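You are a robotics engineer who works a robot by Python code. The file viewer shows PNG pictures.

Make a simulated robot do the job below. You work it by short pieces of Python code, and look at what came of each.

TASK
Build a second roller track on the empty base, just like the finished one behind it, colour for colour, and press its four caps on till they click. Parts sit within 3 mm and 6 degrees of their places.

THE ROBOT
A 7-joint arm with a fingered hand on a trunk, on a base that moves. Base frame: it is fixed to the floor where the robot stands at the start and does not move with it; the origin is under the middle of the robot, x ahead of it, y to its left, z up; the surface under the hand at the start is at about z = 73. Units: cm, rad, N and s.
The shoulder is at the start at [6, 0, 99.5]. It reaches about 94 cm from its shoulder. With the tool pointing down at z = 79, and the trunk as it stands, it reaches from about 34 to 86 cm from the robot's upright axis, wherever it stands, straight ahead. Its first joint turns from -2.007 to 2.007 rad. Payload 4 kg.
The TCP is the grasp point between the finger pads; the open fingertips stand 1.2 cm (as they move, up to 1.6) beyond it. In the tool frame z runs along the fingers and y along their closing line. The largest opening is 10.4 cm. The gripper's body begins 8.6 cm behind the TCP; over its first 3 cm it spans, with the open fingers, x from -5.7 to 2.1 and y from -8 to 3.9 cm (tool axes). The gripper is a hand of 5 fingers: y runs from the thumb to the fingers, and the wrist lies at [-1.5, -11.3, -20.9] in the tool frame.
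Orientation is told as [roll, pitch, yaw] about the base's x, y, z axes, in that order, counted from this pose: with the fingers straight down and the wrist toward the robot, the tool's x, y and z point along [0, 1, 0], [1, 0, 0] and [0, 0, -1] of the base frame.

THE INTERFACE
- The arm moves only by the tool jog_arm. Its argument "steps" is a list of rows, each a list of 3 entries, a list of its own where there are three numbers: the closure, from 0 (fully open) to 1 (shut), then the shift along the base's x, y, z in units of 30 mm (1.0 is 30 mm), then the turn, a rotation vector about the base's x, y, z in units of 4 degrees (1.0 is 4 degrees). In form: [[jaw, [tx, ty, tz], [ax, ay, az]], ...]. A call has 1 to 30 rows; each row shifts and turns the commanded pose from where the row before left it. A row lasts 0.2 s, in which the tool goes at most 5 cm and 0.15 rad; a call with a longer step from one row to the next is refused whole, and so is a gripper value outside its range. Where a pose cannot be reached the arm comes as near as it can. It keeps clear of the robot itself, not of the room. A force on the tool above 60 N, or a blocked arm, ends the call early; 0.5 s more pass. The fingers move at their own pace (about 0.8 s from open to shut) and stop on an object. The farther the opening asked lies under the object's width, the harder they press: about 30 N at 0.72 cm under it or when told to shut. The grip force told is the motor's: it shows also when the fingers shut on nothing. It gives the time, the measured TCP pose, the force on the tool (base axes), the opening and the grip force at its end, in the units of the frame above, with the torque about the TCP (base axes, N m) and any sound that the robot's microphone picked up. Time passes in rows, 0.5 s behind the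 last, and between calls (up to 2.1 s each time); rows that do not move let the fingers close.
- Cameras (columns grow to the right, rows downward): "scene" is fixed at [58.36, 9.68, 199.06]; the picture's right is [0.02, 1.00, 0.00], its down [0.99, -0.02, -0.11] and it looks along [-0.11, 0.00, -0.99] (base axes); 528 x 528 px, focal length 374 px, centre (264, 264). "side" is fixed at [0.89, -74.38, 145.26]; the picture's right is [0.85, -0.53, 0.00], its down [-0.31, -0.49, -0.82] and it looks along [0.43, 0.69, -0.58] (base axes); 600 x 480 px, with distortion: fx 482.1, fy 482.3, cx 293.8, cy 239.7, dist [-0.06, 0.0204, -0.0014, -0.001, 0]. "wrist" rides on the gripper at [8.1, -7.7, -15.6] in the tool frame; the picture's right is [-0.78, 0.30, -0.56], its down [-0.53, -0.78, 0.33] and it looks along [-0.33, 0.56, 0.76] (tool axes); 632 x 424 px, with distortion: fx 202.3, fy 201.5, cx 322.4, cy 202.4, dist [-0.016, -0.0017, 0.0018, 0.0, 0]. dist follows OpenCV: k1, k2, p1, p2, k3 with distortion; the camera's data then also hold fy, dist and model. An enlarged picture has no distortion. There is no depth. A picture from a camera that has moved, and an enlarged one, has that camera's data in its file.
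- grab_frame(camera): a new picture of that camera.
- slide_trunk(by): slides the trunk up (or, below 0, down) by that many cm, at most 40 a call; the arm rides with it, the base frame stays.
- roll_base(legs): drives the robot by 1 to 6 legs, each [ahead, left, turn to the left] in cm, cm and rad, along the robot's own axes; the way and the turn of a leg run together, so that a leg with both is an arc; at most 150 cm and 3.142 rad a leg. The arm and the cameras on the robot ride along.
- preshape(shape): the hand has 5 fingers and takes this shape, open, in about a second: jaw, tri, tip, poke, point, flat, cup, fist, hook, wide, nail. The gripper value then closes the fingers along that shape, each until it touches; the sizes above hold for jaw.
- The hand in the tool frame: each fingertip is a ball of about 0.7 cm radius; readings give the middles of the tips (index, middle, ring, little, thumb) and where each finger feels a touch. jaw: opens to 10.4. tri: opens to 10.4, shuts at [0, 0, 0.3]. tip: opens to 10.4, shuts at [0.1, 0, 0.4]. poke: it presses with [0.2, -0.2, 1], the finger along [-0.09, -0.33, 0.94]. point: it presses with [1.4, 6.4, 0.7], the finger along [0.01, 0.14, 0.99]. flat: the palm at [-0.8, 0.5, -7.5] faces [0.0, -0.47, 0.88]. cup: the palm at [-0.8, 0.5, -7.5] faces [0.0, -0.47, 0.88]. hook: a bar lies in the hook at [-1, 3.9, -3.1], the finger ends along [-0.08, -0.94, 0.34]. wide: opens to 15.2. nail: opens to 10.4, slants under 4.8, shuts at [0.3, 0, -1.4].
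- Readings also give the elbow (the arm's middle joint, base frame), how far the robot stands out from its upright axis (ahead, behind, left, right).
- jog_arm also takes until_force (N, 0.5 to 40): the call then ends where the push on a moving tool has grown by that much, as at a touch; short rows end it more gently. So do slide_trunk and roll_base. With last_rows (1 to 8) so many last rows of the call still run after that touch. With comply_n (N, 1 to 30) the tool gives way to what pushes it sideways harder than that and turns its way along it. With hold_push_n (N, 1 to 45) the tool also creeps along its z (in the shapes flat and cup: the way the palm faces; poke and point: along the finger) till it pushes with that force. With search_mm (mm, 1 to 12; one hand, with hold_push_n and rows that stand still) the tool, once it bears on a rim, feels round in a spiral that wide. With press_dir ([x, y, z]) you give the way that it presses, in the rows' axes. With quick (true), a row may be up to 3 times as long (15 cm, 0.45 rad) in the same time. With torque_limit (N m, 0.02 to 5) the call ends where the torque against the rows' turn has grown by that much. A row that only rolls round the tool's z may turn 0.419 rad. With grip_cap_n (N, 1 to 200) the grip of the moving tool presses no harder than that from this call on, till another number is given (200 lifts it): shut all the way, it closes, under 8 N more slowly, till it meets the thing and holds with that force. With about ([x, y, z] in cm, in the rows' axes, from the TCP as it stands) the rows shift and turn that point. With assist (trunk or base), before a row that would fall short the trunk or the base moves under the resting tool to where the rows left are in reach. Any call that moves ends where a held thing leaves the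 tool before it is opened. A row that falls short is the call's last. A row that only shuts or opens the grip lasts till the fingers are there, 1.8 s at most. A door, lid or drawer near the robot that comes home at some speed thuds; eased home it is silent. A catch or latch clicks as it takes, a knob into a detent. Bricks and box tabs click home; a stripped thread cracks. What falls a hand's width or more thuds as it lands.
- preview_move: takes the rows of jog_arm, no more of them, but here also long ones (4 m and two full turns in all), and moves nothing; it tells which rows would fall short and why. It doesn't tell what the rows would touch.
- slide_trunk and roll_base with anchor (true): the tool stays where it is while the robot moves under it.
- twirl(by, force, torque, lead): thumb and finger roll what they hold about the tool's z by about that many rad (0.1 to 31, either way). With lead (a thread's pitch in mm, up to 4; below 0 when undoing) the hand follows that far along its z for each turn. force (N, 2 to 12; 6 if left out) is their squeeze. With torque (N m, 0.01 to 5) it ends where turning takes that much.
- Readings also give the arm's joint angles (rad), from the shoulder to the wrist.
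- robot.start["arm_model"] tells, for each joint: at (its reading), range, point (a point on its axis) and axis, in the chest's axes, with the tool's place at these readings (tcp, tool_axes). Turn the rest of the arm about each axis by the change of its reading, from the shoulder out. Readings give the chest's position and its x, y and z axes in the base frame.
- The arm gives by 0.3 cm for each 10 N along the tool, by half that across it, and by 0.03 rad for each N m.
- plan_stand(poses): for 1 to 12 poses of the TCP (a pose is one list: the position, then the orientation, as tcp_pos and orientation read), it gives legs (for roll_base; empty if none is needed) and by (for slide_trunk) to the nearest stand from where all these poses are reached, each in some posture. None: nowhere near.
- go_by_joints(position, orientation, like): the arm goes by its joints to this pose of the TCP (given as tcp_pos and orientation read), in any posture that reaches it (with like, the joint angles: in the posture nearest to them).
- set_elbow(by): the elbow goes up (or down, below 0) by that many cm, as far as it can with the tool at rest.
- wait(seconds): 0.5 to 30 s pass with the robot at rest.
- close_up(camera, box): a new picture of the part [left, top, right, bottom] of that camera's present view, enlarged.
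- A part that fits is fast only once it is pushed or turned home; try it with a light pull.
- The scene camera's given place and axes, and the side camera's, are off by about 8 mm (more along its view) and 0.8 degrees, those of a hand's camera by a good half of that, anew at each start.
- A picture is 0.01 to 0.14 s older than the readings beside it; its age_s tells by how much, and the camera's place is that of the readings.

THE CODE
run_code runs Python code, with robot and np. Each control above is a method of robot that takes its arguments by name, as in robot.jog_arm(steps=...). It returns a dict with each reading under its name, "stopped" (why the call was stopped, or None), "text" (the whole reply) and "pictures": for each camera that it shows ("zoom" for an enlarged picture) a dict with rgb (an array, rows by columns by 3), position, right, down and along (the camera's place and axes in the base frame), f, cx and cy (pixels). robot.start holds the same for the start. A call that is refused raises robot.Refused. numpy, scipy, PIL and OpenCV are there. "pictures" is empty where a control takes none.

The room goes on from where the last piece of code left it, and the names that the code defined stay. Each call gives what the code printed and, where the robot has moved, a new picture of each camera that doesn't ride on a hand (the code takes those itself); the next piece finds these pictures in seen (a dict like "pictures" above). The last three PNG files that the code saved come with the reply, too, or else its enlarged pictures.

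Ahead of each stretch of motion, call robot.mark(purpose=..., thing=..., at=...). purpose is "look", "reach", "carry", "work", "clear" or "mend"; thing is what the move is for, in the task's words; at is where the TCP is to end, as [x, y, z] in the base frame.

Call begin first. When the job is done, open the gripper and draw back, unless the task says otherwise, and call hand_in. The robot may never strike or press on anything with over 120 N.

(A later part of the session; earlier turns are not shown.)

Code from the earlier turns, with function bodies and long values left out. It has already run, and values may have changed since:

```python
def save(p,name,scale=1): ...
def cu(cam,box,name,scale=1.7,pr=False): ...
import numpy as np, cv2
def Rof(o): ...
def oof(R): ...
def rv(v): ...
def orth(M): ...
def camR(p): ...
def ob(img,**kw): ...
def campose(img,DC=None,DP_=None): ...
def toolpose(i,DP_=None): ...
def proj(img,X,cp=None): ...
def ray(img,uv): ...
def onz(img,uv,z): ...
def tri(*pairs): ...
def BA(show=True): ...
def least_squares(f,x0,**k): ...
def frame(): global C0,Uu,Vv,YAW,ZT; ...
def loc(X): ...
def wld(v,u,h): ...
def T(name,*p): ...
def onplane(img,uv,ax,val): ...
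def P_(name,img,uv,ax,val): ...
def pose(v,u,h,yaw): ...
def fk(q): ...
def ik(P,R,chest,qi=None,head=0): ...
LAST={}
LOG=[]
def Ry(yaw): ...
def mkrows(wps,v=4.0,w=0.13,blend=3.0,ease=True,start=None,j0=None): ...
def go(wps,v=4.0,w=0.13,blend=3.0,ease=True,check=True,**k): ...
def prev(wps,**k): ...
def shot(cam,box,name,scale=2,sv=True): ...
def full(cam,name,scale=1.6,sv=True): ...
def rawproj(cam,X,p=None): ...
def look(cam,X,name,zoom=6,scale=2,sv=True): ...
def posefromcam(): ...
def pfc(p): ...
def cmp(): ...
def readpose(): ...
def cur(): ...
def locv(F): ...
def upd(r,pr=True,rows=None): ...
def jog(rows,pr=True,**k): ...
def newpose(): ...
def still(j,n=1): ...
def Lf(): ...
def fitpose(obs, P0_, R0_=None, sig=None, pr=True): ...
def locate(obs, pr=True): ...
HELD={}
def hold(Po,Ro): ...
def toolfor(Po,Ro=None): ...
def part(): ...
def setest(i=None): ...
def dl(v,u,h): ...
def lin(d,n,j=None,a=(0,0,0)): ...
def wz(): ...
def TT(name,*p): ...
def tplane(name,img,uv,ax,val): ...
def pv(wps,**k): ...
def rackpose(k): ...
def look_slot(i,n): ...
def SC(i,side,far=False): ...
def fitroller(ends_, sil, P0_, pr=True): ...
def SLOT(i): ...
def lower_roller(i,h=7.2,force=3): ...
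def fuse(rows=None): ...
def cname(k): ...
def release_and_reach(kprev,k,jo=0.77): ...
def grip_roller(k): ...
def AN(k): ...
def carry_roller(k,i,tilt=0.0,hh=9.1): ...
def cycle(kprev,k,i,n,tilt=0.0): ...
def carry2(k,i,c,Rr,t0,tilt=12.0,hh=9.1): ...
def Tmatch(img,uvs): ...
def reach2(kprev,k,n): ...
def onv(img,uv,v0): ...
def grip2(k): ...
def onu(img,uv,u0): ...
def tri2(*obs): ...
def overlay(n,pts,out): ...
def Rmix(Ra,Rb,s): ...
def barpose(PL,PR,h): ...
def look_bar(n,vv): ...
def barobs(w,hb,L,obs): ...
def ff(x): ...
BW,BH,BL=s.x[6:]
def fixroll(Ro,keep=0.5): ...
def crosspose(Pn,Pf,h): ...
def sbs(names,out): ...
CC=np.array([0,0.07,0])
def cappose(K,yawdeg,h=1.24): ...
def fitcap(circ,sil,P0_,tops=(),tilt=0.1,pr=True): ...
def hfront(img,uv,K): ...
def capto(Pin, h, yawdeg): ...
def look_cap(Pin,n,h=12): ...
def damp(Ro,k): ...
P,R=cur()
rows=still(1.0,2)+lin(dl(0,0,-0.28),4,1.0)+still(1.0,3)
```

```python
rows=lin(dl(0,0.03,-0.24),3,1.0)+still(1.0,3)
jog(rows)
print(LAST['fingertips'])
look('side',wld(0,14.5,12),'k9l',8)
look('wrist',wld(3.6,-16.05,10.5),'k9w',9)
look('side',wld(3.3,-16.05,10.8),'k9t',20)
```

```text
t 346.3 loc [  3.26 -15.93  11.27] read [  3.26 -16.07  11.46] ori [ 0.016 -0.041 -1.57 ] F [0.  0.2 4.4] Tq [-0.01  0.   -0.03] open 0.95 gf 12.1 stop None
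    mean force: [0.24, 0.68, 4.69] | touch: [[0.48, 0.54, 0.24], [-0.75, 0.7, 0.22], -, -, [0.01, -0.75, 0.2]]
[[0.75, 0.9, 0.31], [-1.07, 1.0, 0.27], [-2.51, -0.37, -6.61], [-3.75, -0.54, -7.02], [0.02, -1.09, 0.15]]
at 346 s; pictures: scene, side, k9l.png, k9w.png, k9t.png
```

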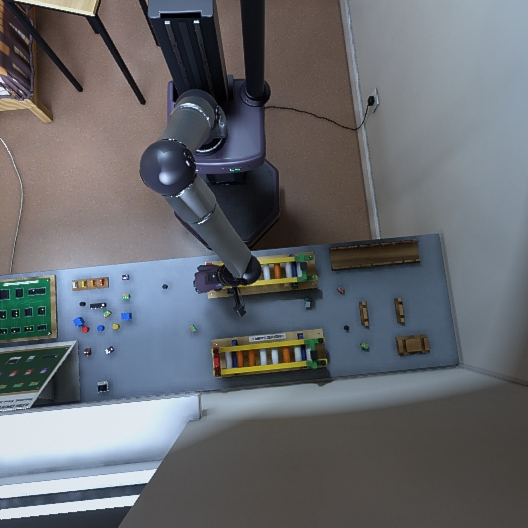

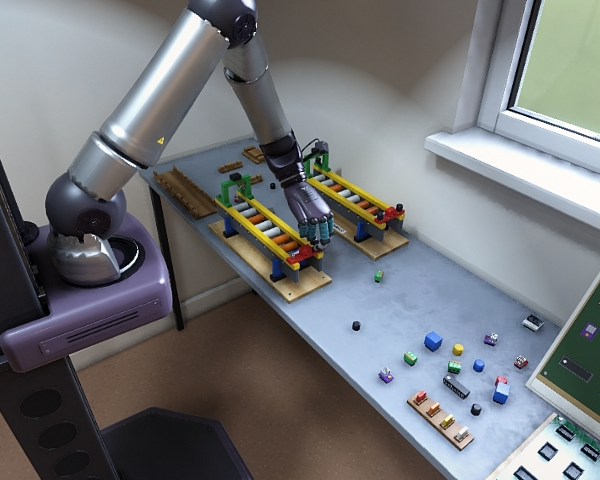

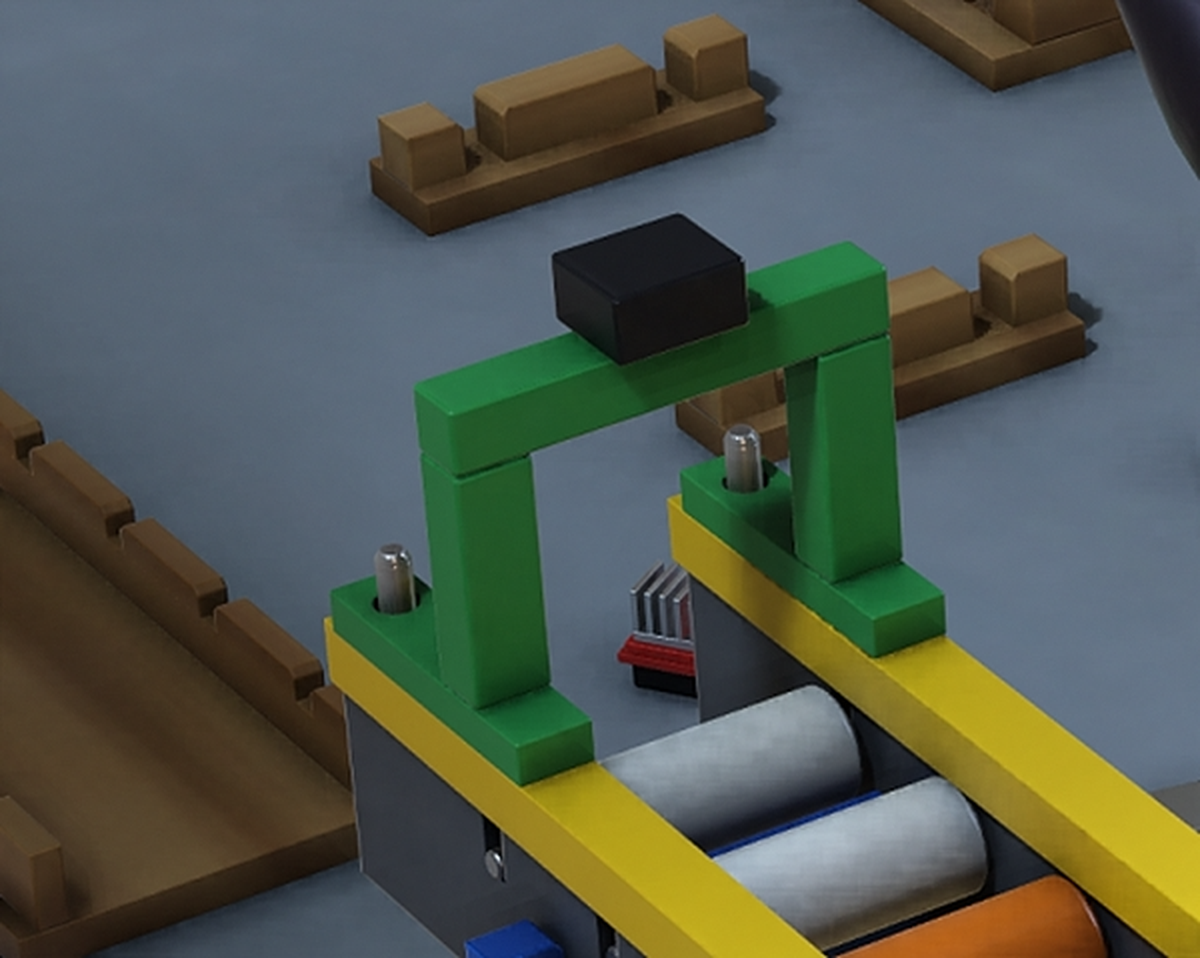

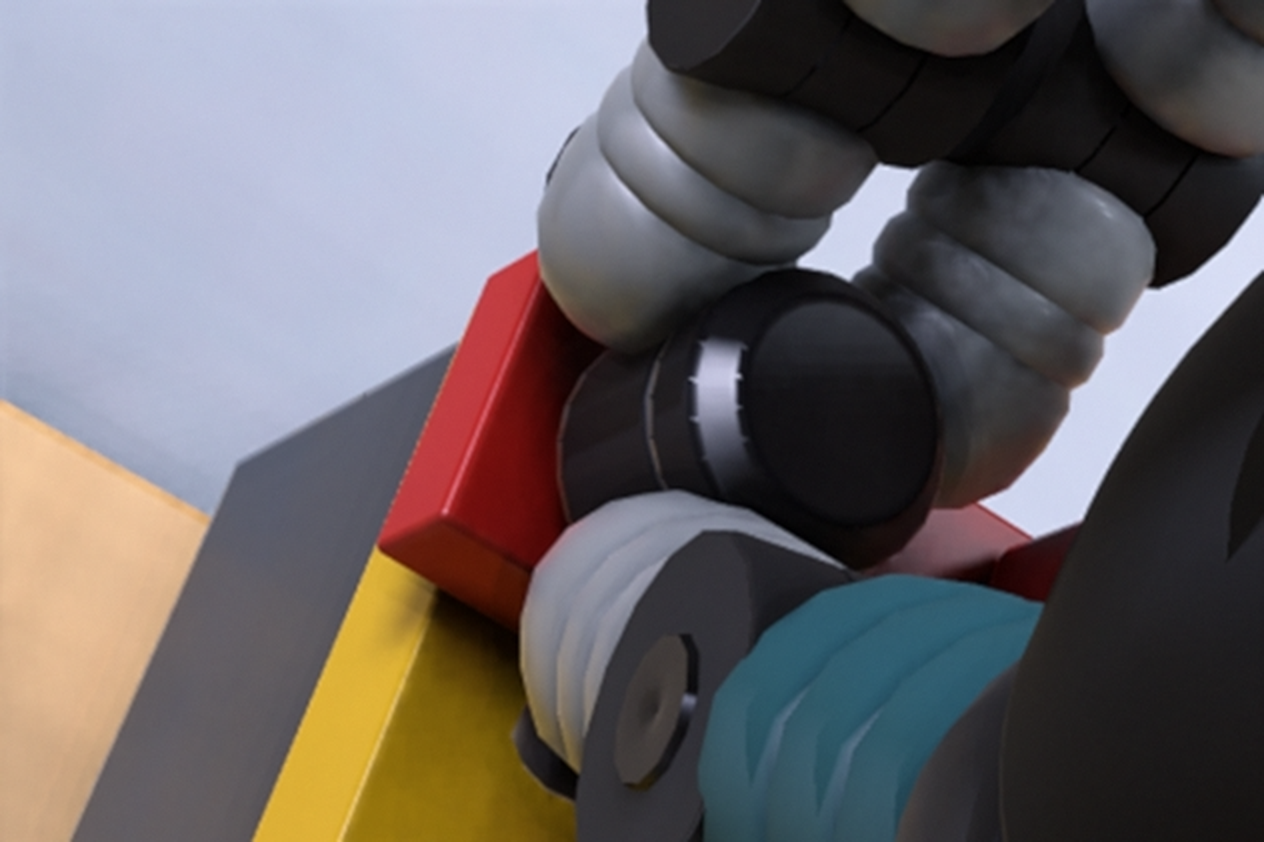

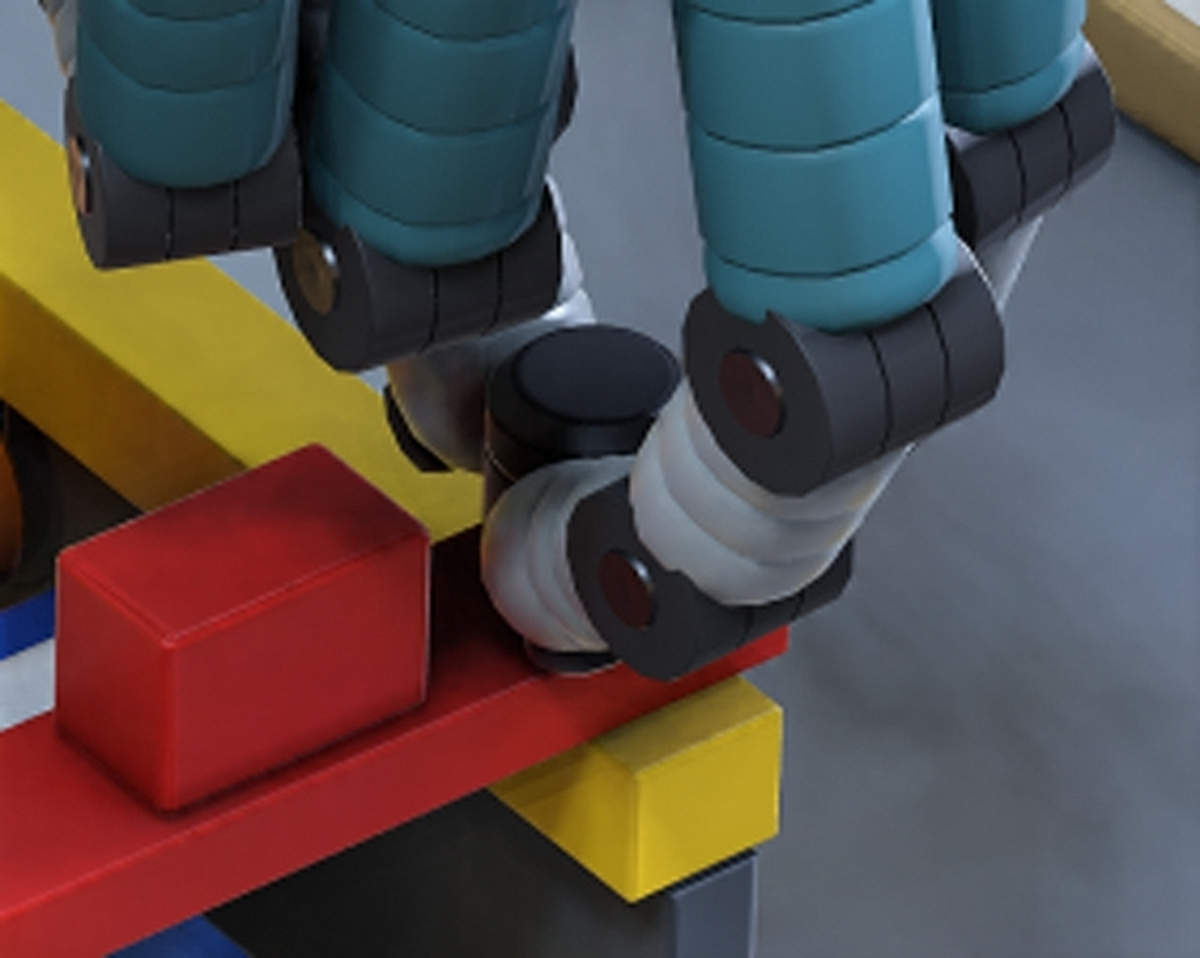

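```python
robot.mark(purpose='work',thing='cap on the far right pin',at=wld(3.25,-16.03,12.45).tolist())
P,R=cur()
rows=lin(dl(0,0,0.2),1,0.86)+lin(dl(0,-0.03,0.7),1,0.82)+lin(dl(0,-0.03,0.75),1,0.82)+lin(dl(0,0,0.1),1,0.93)+still(1.0,2)
jog(rows)
print(LAST['fingertips'])
look('wrist',wld(3.4,-16.05,11.5),'l0w',9)
look('side',wld(3.3,-16.05,10.8),'l0t',20)
```

```text
t 348.8 loc [  3.23 -16.    12.96] read [  3.19 -16.1   12.86] ori [ 0.016 -0.041 -1.57 ] F [-0.7 -1.   1.3] Tq [-0.01 -0.02  0.01] open 0.0 gf 5.5 stop None
    mean force: [-0.46, -0.83, 0.89]
[[0.72, 0.33, 0.45], [-0.9, 0.4, 0.3], [-2.48, -0.66, -6.1], [-3.65, -0.79, -6.63], [0.0, -0.46, 0.18]]
at 349 s; pictures: scene, side, l0w.png, l0t.png
```

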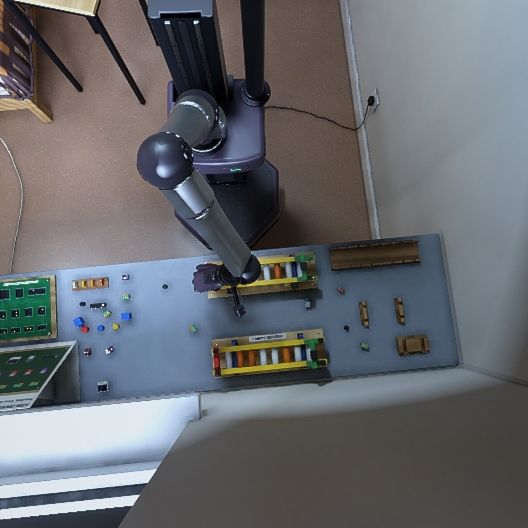

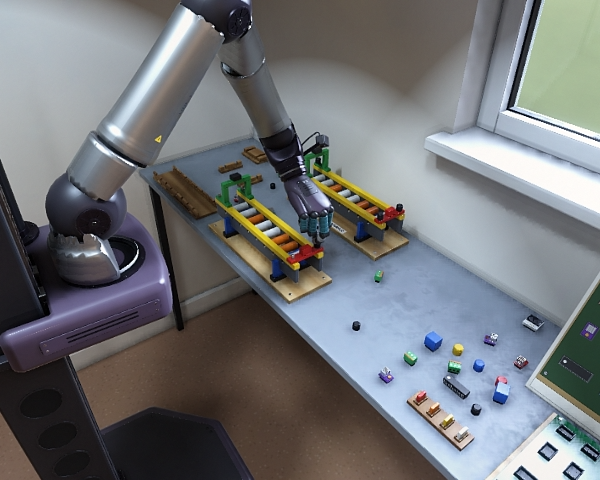

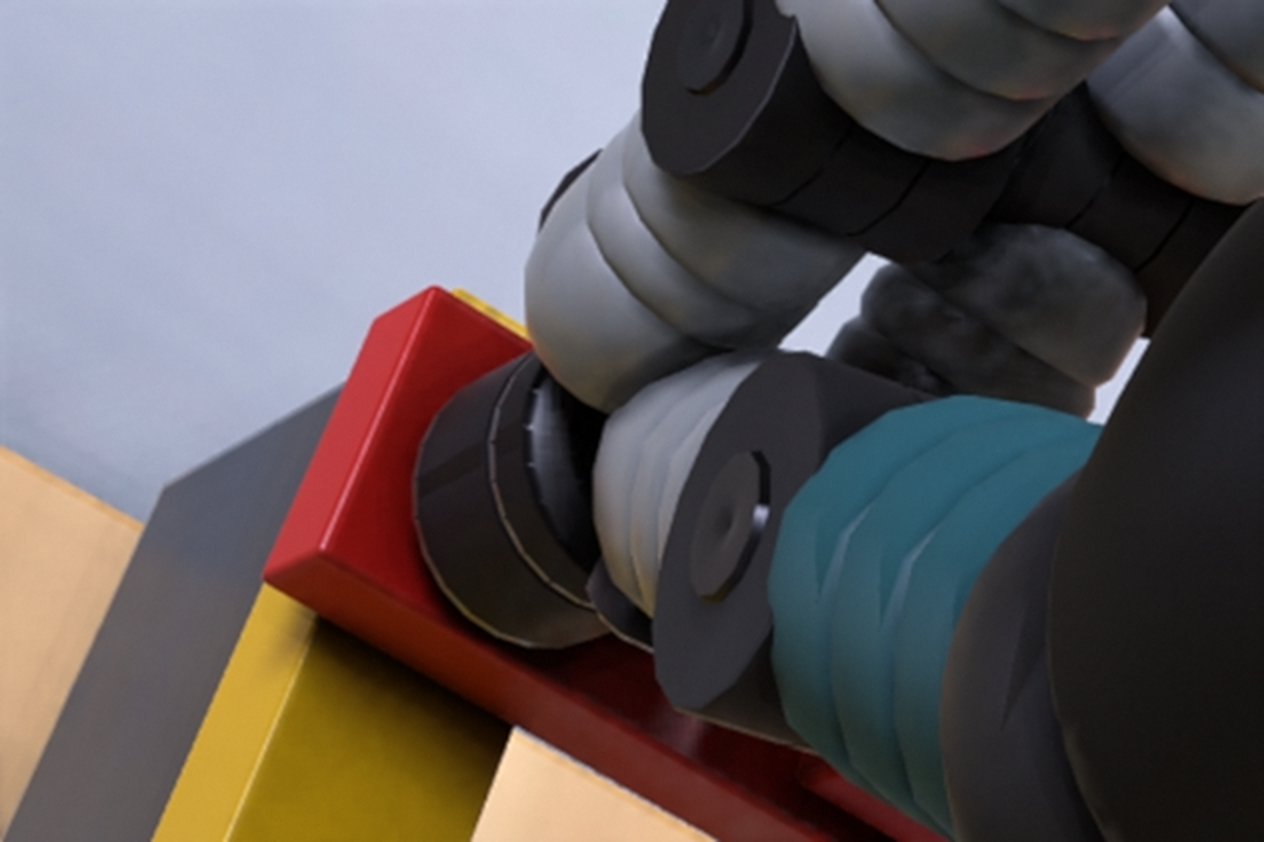

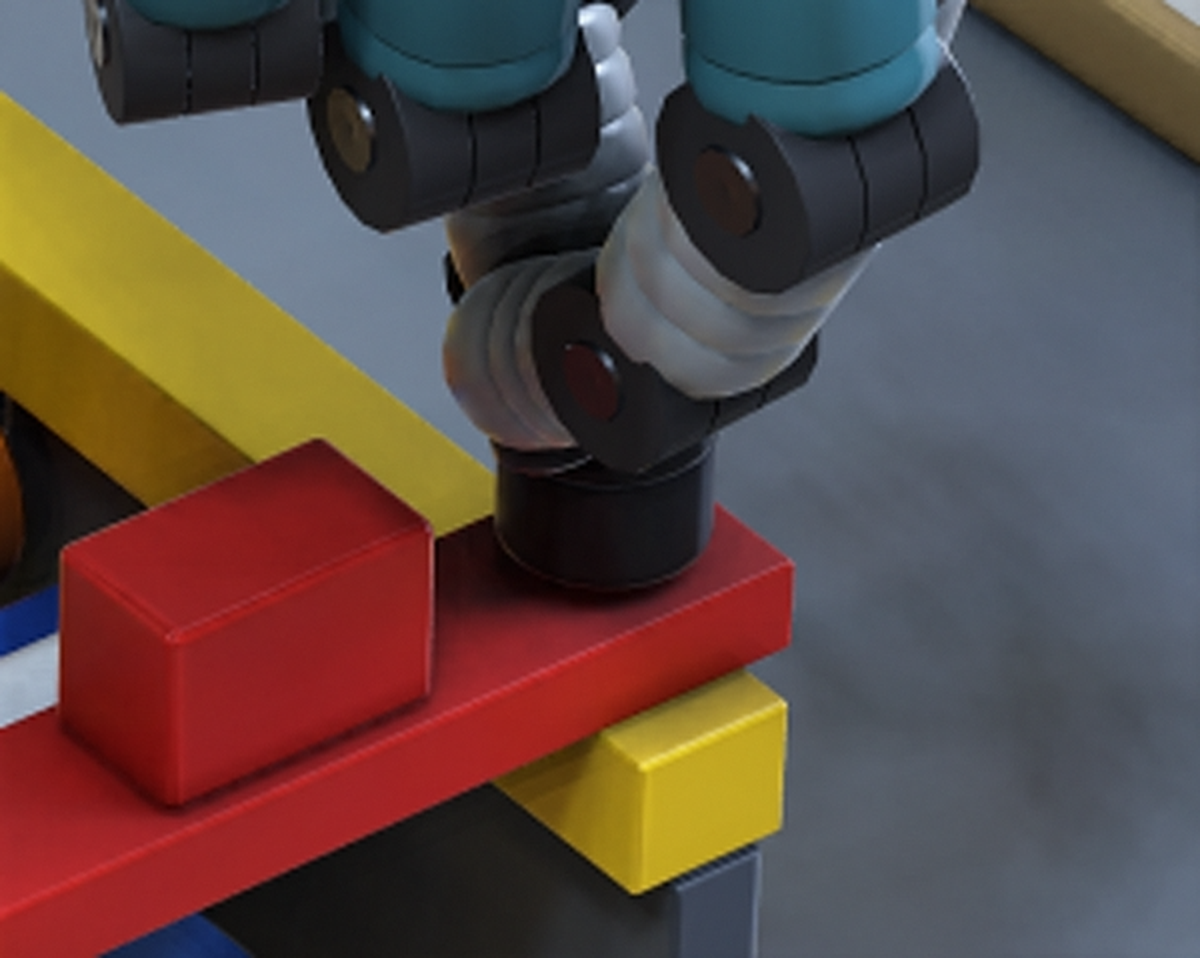

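```python
rows=lin(dl(0.2,0,-0.12),1,1.0)+lin(dl(0,0,-0.45),4,1.0)+still(1.0,3)
jog(rows,grip_cap_n=20)
print(LAST['fingertips'])
look('side',wld(0,14.5,12),'l1l',8)
look('wrist',wld(3.4,-16.05,11.0),'l1w',9)
look('side',wld(3.3,-16.05,10.8),'l1t',20)
```

```text
t 350.6 loc [  3.42 -16.03  12.47] read [  3.51 -16.15  12.72] ori [ 0.016 -0.041 -1.57 ] F [-0.9  0.1  8.5] Tq [-0.01  0.04 -0.01] open 0.0 gf 5.3 stop None
    mean force: [-2.09, -0.28, 9.01] | touch: [-, [-0.53, 0.03, 0.94], -, -, [0.13, -0.37, 0.75]]
[[0.72, 0.33, 0.45], [-0.9, 0.4, 0.3], [-2.52, -0.54, -5.86], [-3.54, -0.64, -6.51], [0.0, -0.46, 0.18]]
at 351 s; pictures: scene, side, l1l.png, l1w.png, l1t.png
```

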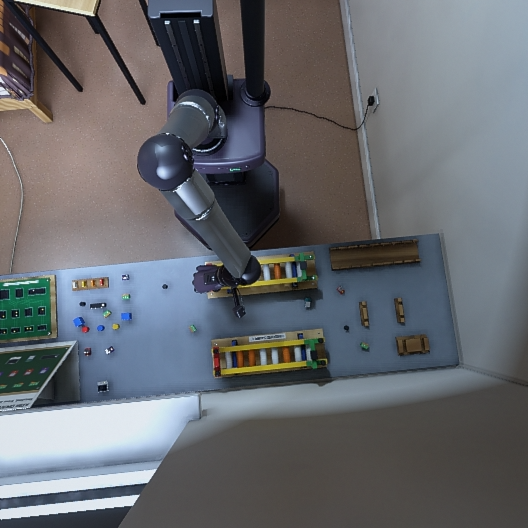

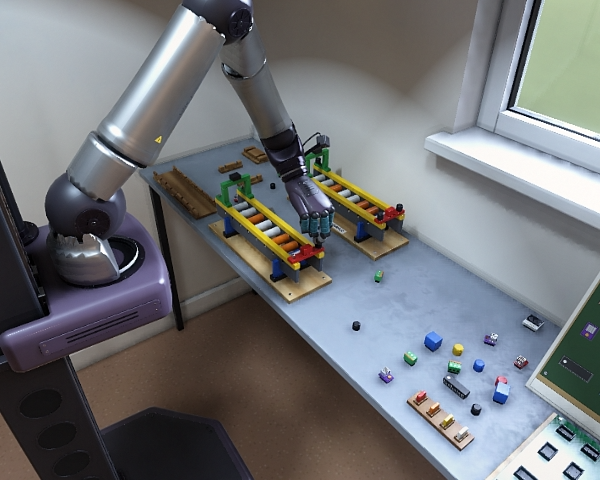

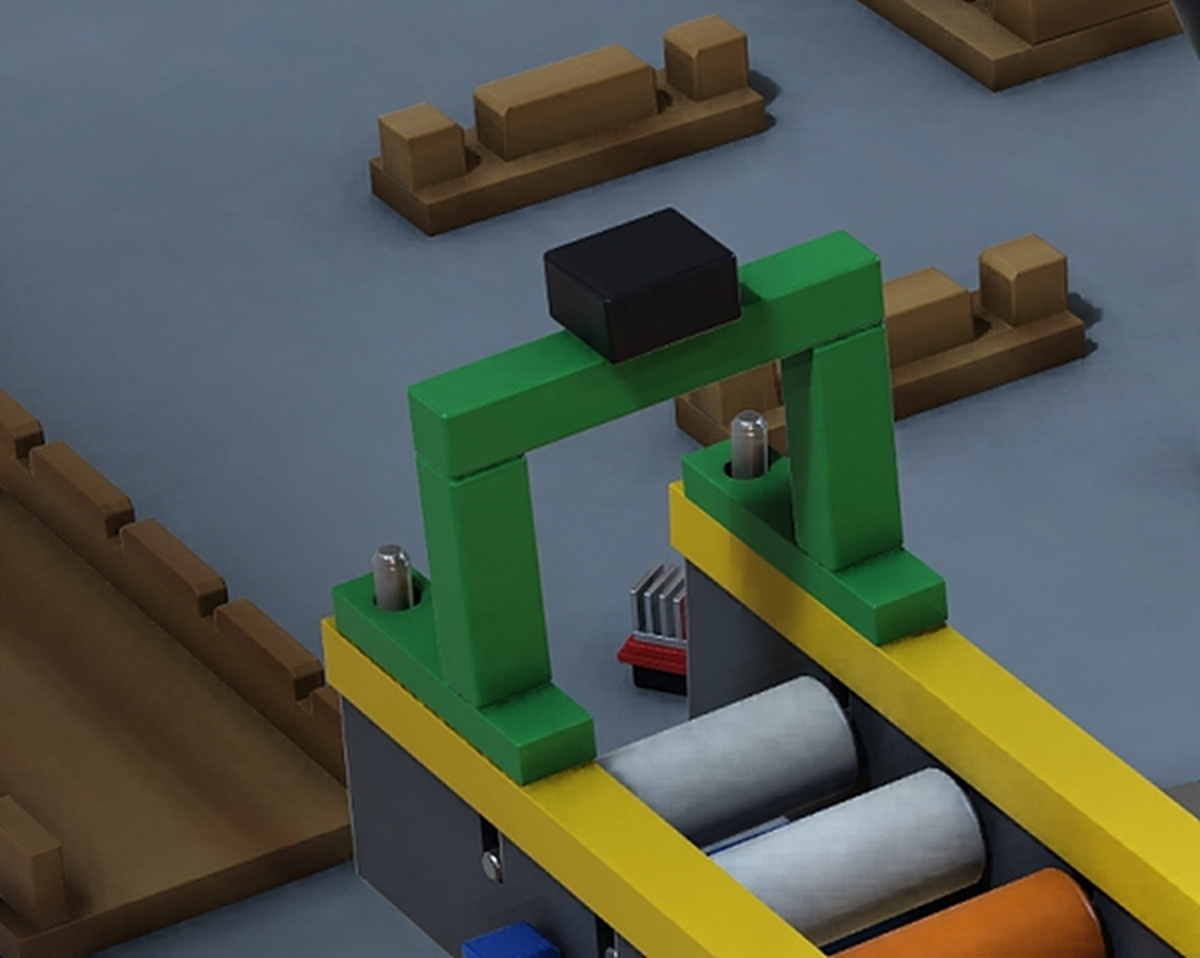

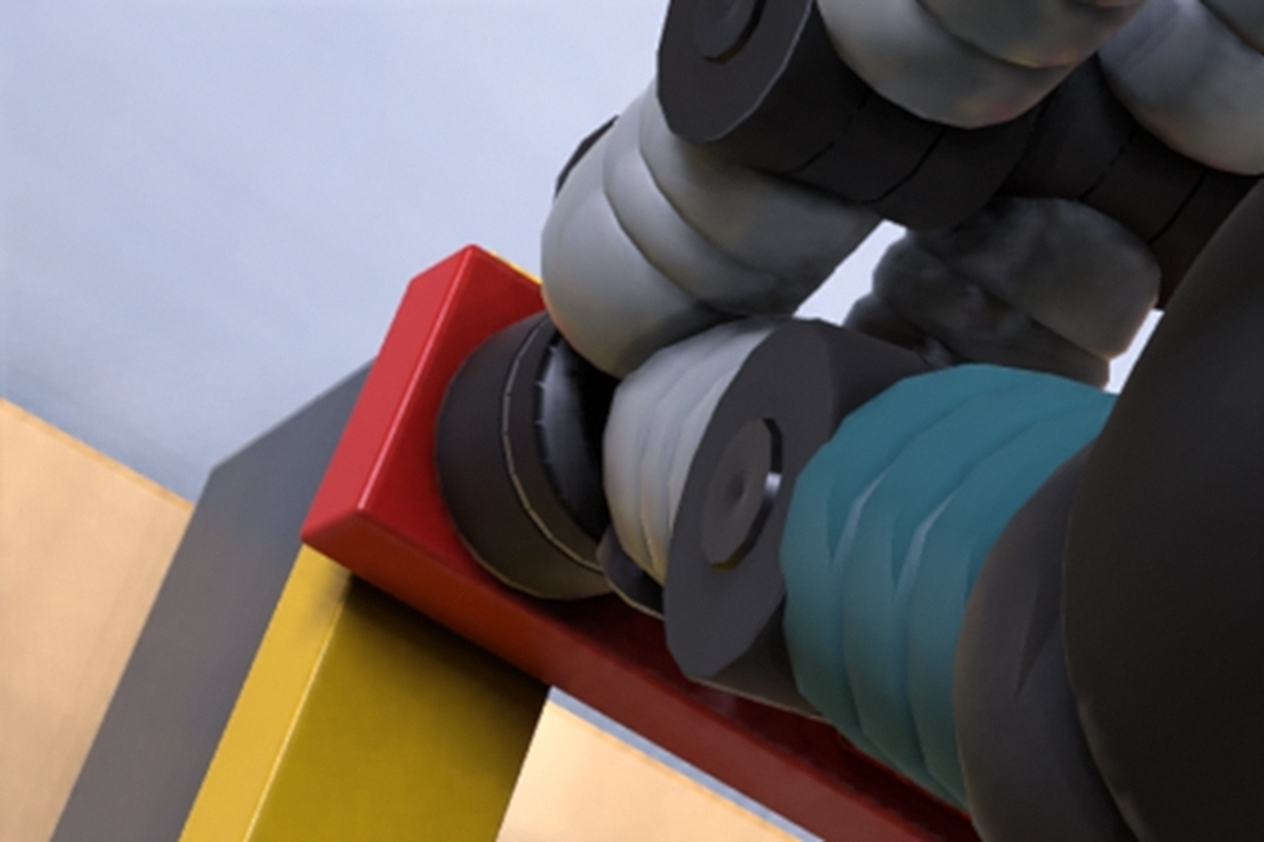

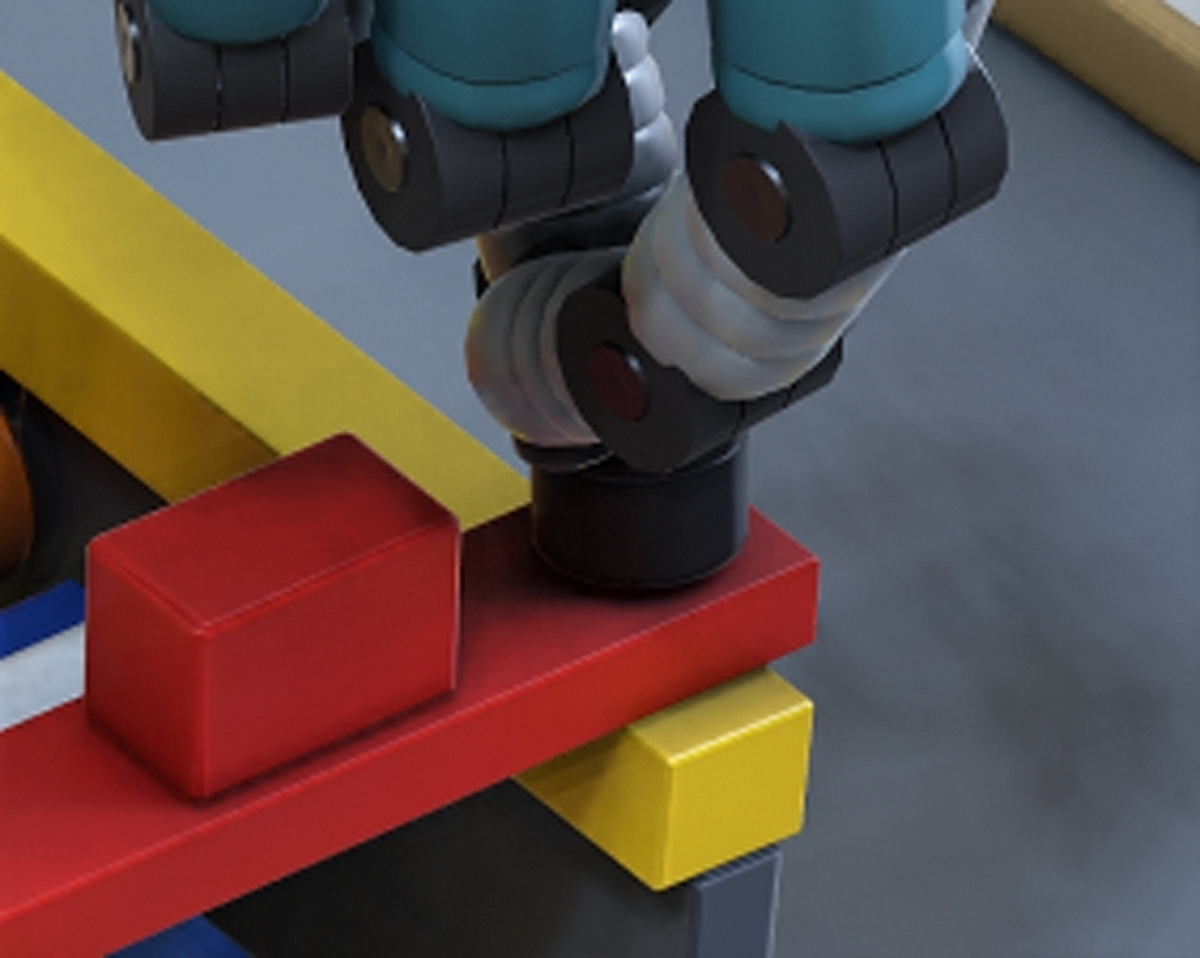

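```python
seenk=set()
for l in LOG:
    key=(l.get('shape'),round(l['opening']*2)/2)
    if key in seenk or l['finger_force']>2: continue
    seenk.add(key); print(l['clock'],l.get('shape'),l['opening'],l.get('fingertips'))
print(BW,BH,BL)
print(CC)
```

```text
0.0 jaw 10.35 [[0.66, 5.84, 0.29], [-1.17, 5.85, 0.32], [-2.85, 5.87, 0.05], [-4.3, 5.73, -1.91], [0.0, -5.9, 0.18]]
5.9 jaw 3.31 [[0.64, 2.35, 0.46], [-1.15, 2.4, 0.45], [-2.7, 2.5, -0.09], [-4.36, 2.66, -1.15], [-0.07, -2.43, 0.34]]
27.5 tri 9.83 [[0.78, 4.91, 0.65], [-0.89, 5.58, 0.54], [-2.44, -0.67, -5.32], [-3.64, -0.91, -5.94], [-0.04, -5.54, 0.28]]
33.4 tri 3.32 [[0.9, 2.34, 0.44], [-0.93, 2.38, 0.37], [-2.5, -0.7, -5.44], [-3.62, -0.85, -6.22], [0.03, -2.52, 0.23]]
55.3 jaw 9.69 [[0.72, 5.45, 0.38], [-0.96, 5.73, 0.48], [-2.54, 0.63, -1.18], [-4.28, 4.43, -1.44], [0.01, -5.74, 0.19]]
72.9 jaw 2.58 [[0.62, 2.09, 0.4], [-1.11, 2.03, 0.35], [-2.69, 2.18, -0.02], [-4.22, 2.3, -1.18], [-0.06, -2.09, 0.34]]
109.3 tri 9.65 [[0.76, 5.79, 0.24], [-0.87, 5.88, 0.42], [-2.49, -0.65, -5.1], [-3.68, -0.95, -5.7], [-0.02, -5.76, 0.23]]
128.1 tri 2.72 [[0.77, 2.04, 0.44], [-0.81, 2.07, 0.47], [-2.51, -0.68, -5.55], [-3.69, -0.76, -6.17], [-0.07, -1.93, 0.23]]
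155.9 tri 2.24 [[0.84, 1.76, 0.42], [-0.83, 1.85, 0.39], [-2.53, -0.67, -5.92], [-3.57, -0.87, -6.37], [0.02, -1.93, 0.36]]
165.4 tri 0.14 [[0.79, 0.9, 0.39], [-0.85, 0.54, 0.5], [-2.55, -0.74, -5.64], [-3.57, -0.83, -6.23], [0.01, -0.89, 0.31]]
296.3 tri 2.95 [[0.79, 2.23, 0.42], [-0.89, 2.2, 0.41], [-2.52, -0.71, -5.54], [-3.58, -0.83, -6.2], [0.0, -2.34, 0.36]]
0.6664937245092114 1.1268523329456261 17.470406810400707
[0.   0.07 0.  ]
at 351 s; pictures: none, as the robot has not moved
```

View /workdir/runs/start0/f2.png

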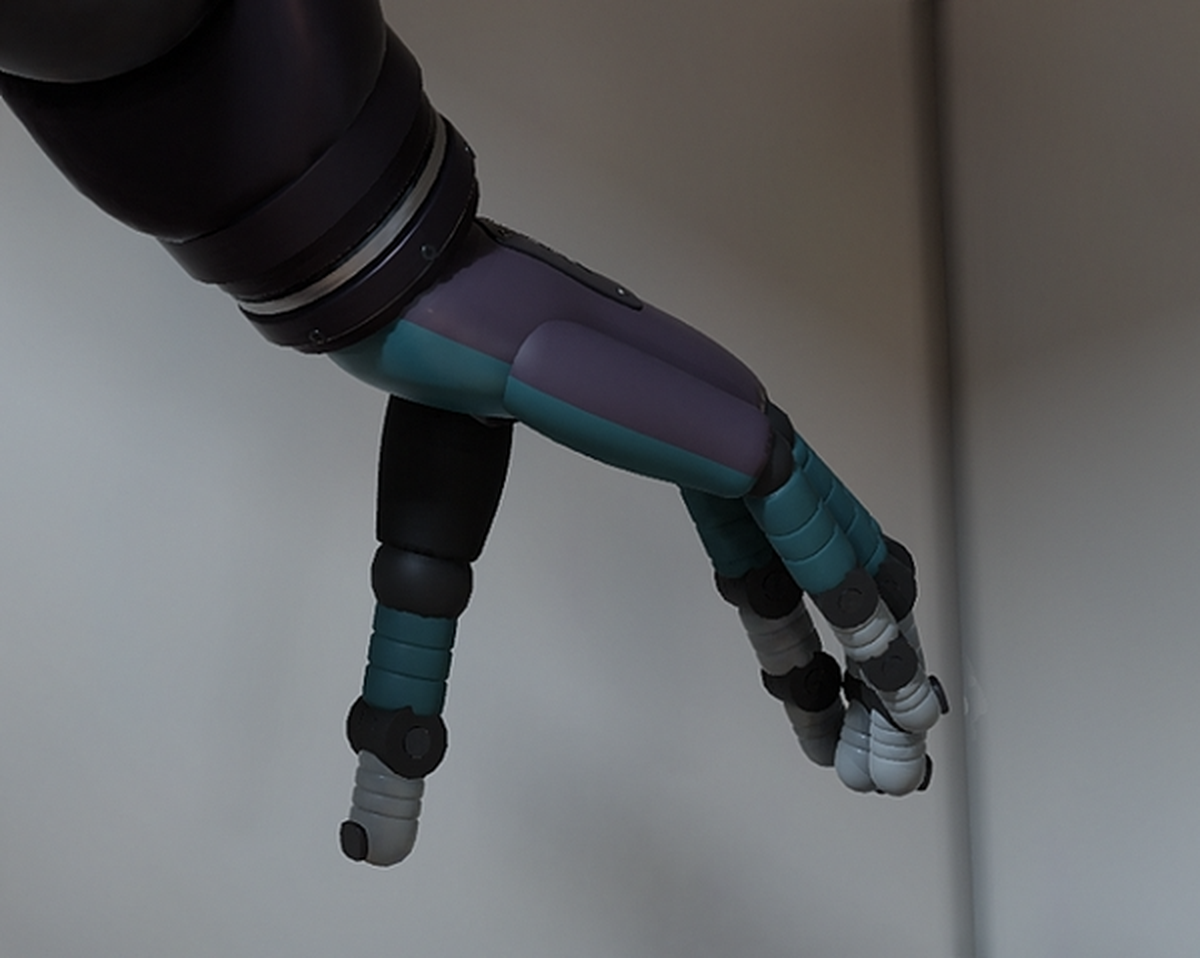

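View /workdir/runs/start0/d4.png

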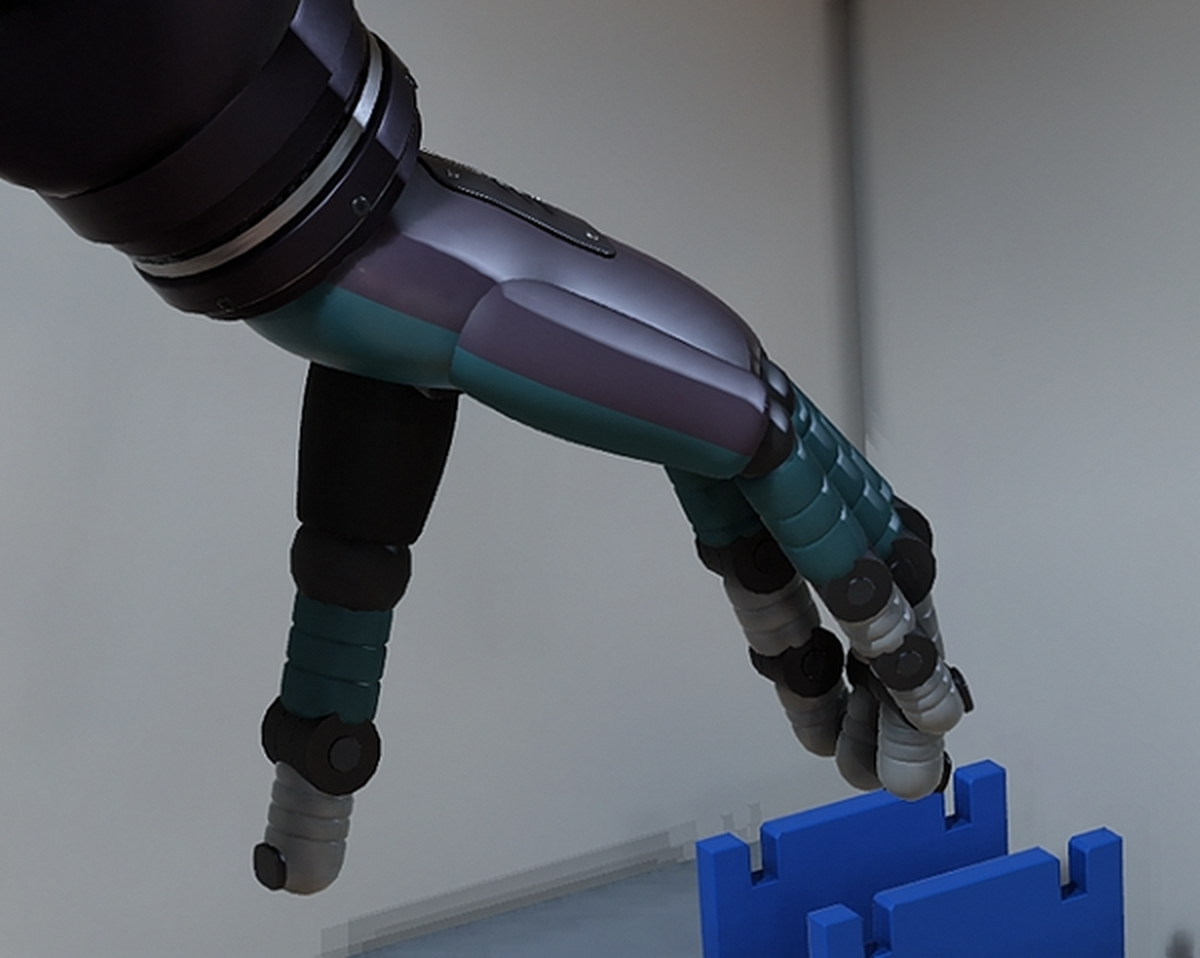

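```python
FM=np.array([-0.05,5.84,0.35]); TH=np.array([-0.02,-5.76,0.23])
def span(A,hB,dirv,tA,tB):
    # tool point tA at world A; tool point tB at height hB, lying along the level direction dirv from A; no roll about that line
    L=np.linalg.norm(tB-tA); dz=ZT+hB-A[2]; d=np.array(dirv,float); d/=np.linalg.norm(d)
    e=(d*np.sqrt(L*L-dz*dz)+np.array([0,0,dz]))/L
    et=(tB-tA)/L; zt=np.array([0,0,1.])-et*et[2]; zt/=np.linalg.norm(zt)
    zw=np.array([0,0,-1.])+e*e[2]; zw/=np.linalg.norm(zw)
    R=np.array([e,zw,np.cross(e,zw)]).T@np.array([et,zt,np.cross(et,zt)])
    return A-R@tA,R
Pp,Rp=span(wld(3.28,-16.05,12.40),9.95+0.2,dl(0.004,1,0),FM,TH)
print(loc(Pp).round(2),oof(Rp).round(3),loc(Pp+Rp@TH).round(2))
P,R=cur()
wps=[(P+dl(-0.1,0,0.45),R,1.0),(P+dl(-0.15,0.2,1.3),R,0.9),(Pp+dl(0,0,0.6),Rp,0.0)]
if pv(wps,v=1.5,w=0.06,blend=0.5):
    robot.mark(purpose='reach',thing='cap on the far right pin',at=Pp.tolist())
    rows=lin(dl(-0.1,0,0.45),3,1.0)
    rows+=mkrows(wps[1:],v=1.6,w=0.06,blend=0.6,start=(wps[0][0],R),j0=1.0)
    jog(rows,grip_cap_n=40)
    print(LAST['fingertips'])
    look('wrist',wld(3.3,-10.5,11.0),'l2w',2.6)
    look('scene',wld(3.3,-10.5,12),'l2c',8)
    look('side',wld(3.3,-11,11.5),'l2s',7)
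```

```text
[  3.34 -10.26  11.55] [-0.001 -0.206 -1.497] [ 3.33 -4.67 10.15]
8 every row is in reach
t 353.2 loc [  3.45 -10.26  12.02] read [  3.6  -10.36  12.04] ori [ 0.    -0.204 -1.572] F [1.3 0.2 0.2] Tq [-0.   -0.01  0.  ] open 9.67 gf 0.0 stop None
[[0.84, 5.82, 0.29], [-0.92, 6.05, 0.34], [-2.49, -0.73, -5.56], [-3.58, -0.85, -6.16], [0.07, -5.95, 0.29]]
at 359 s; pictures: scene, side, l2w.png, l2c.png, l2s.png
```

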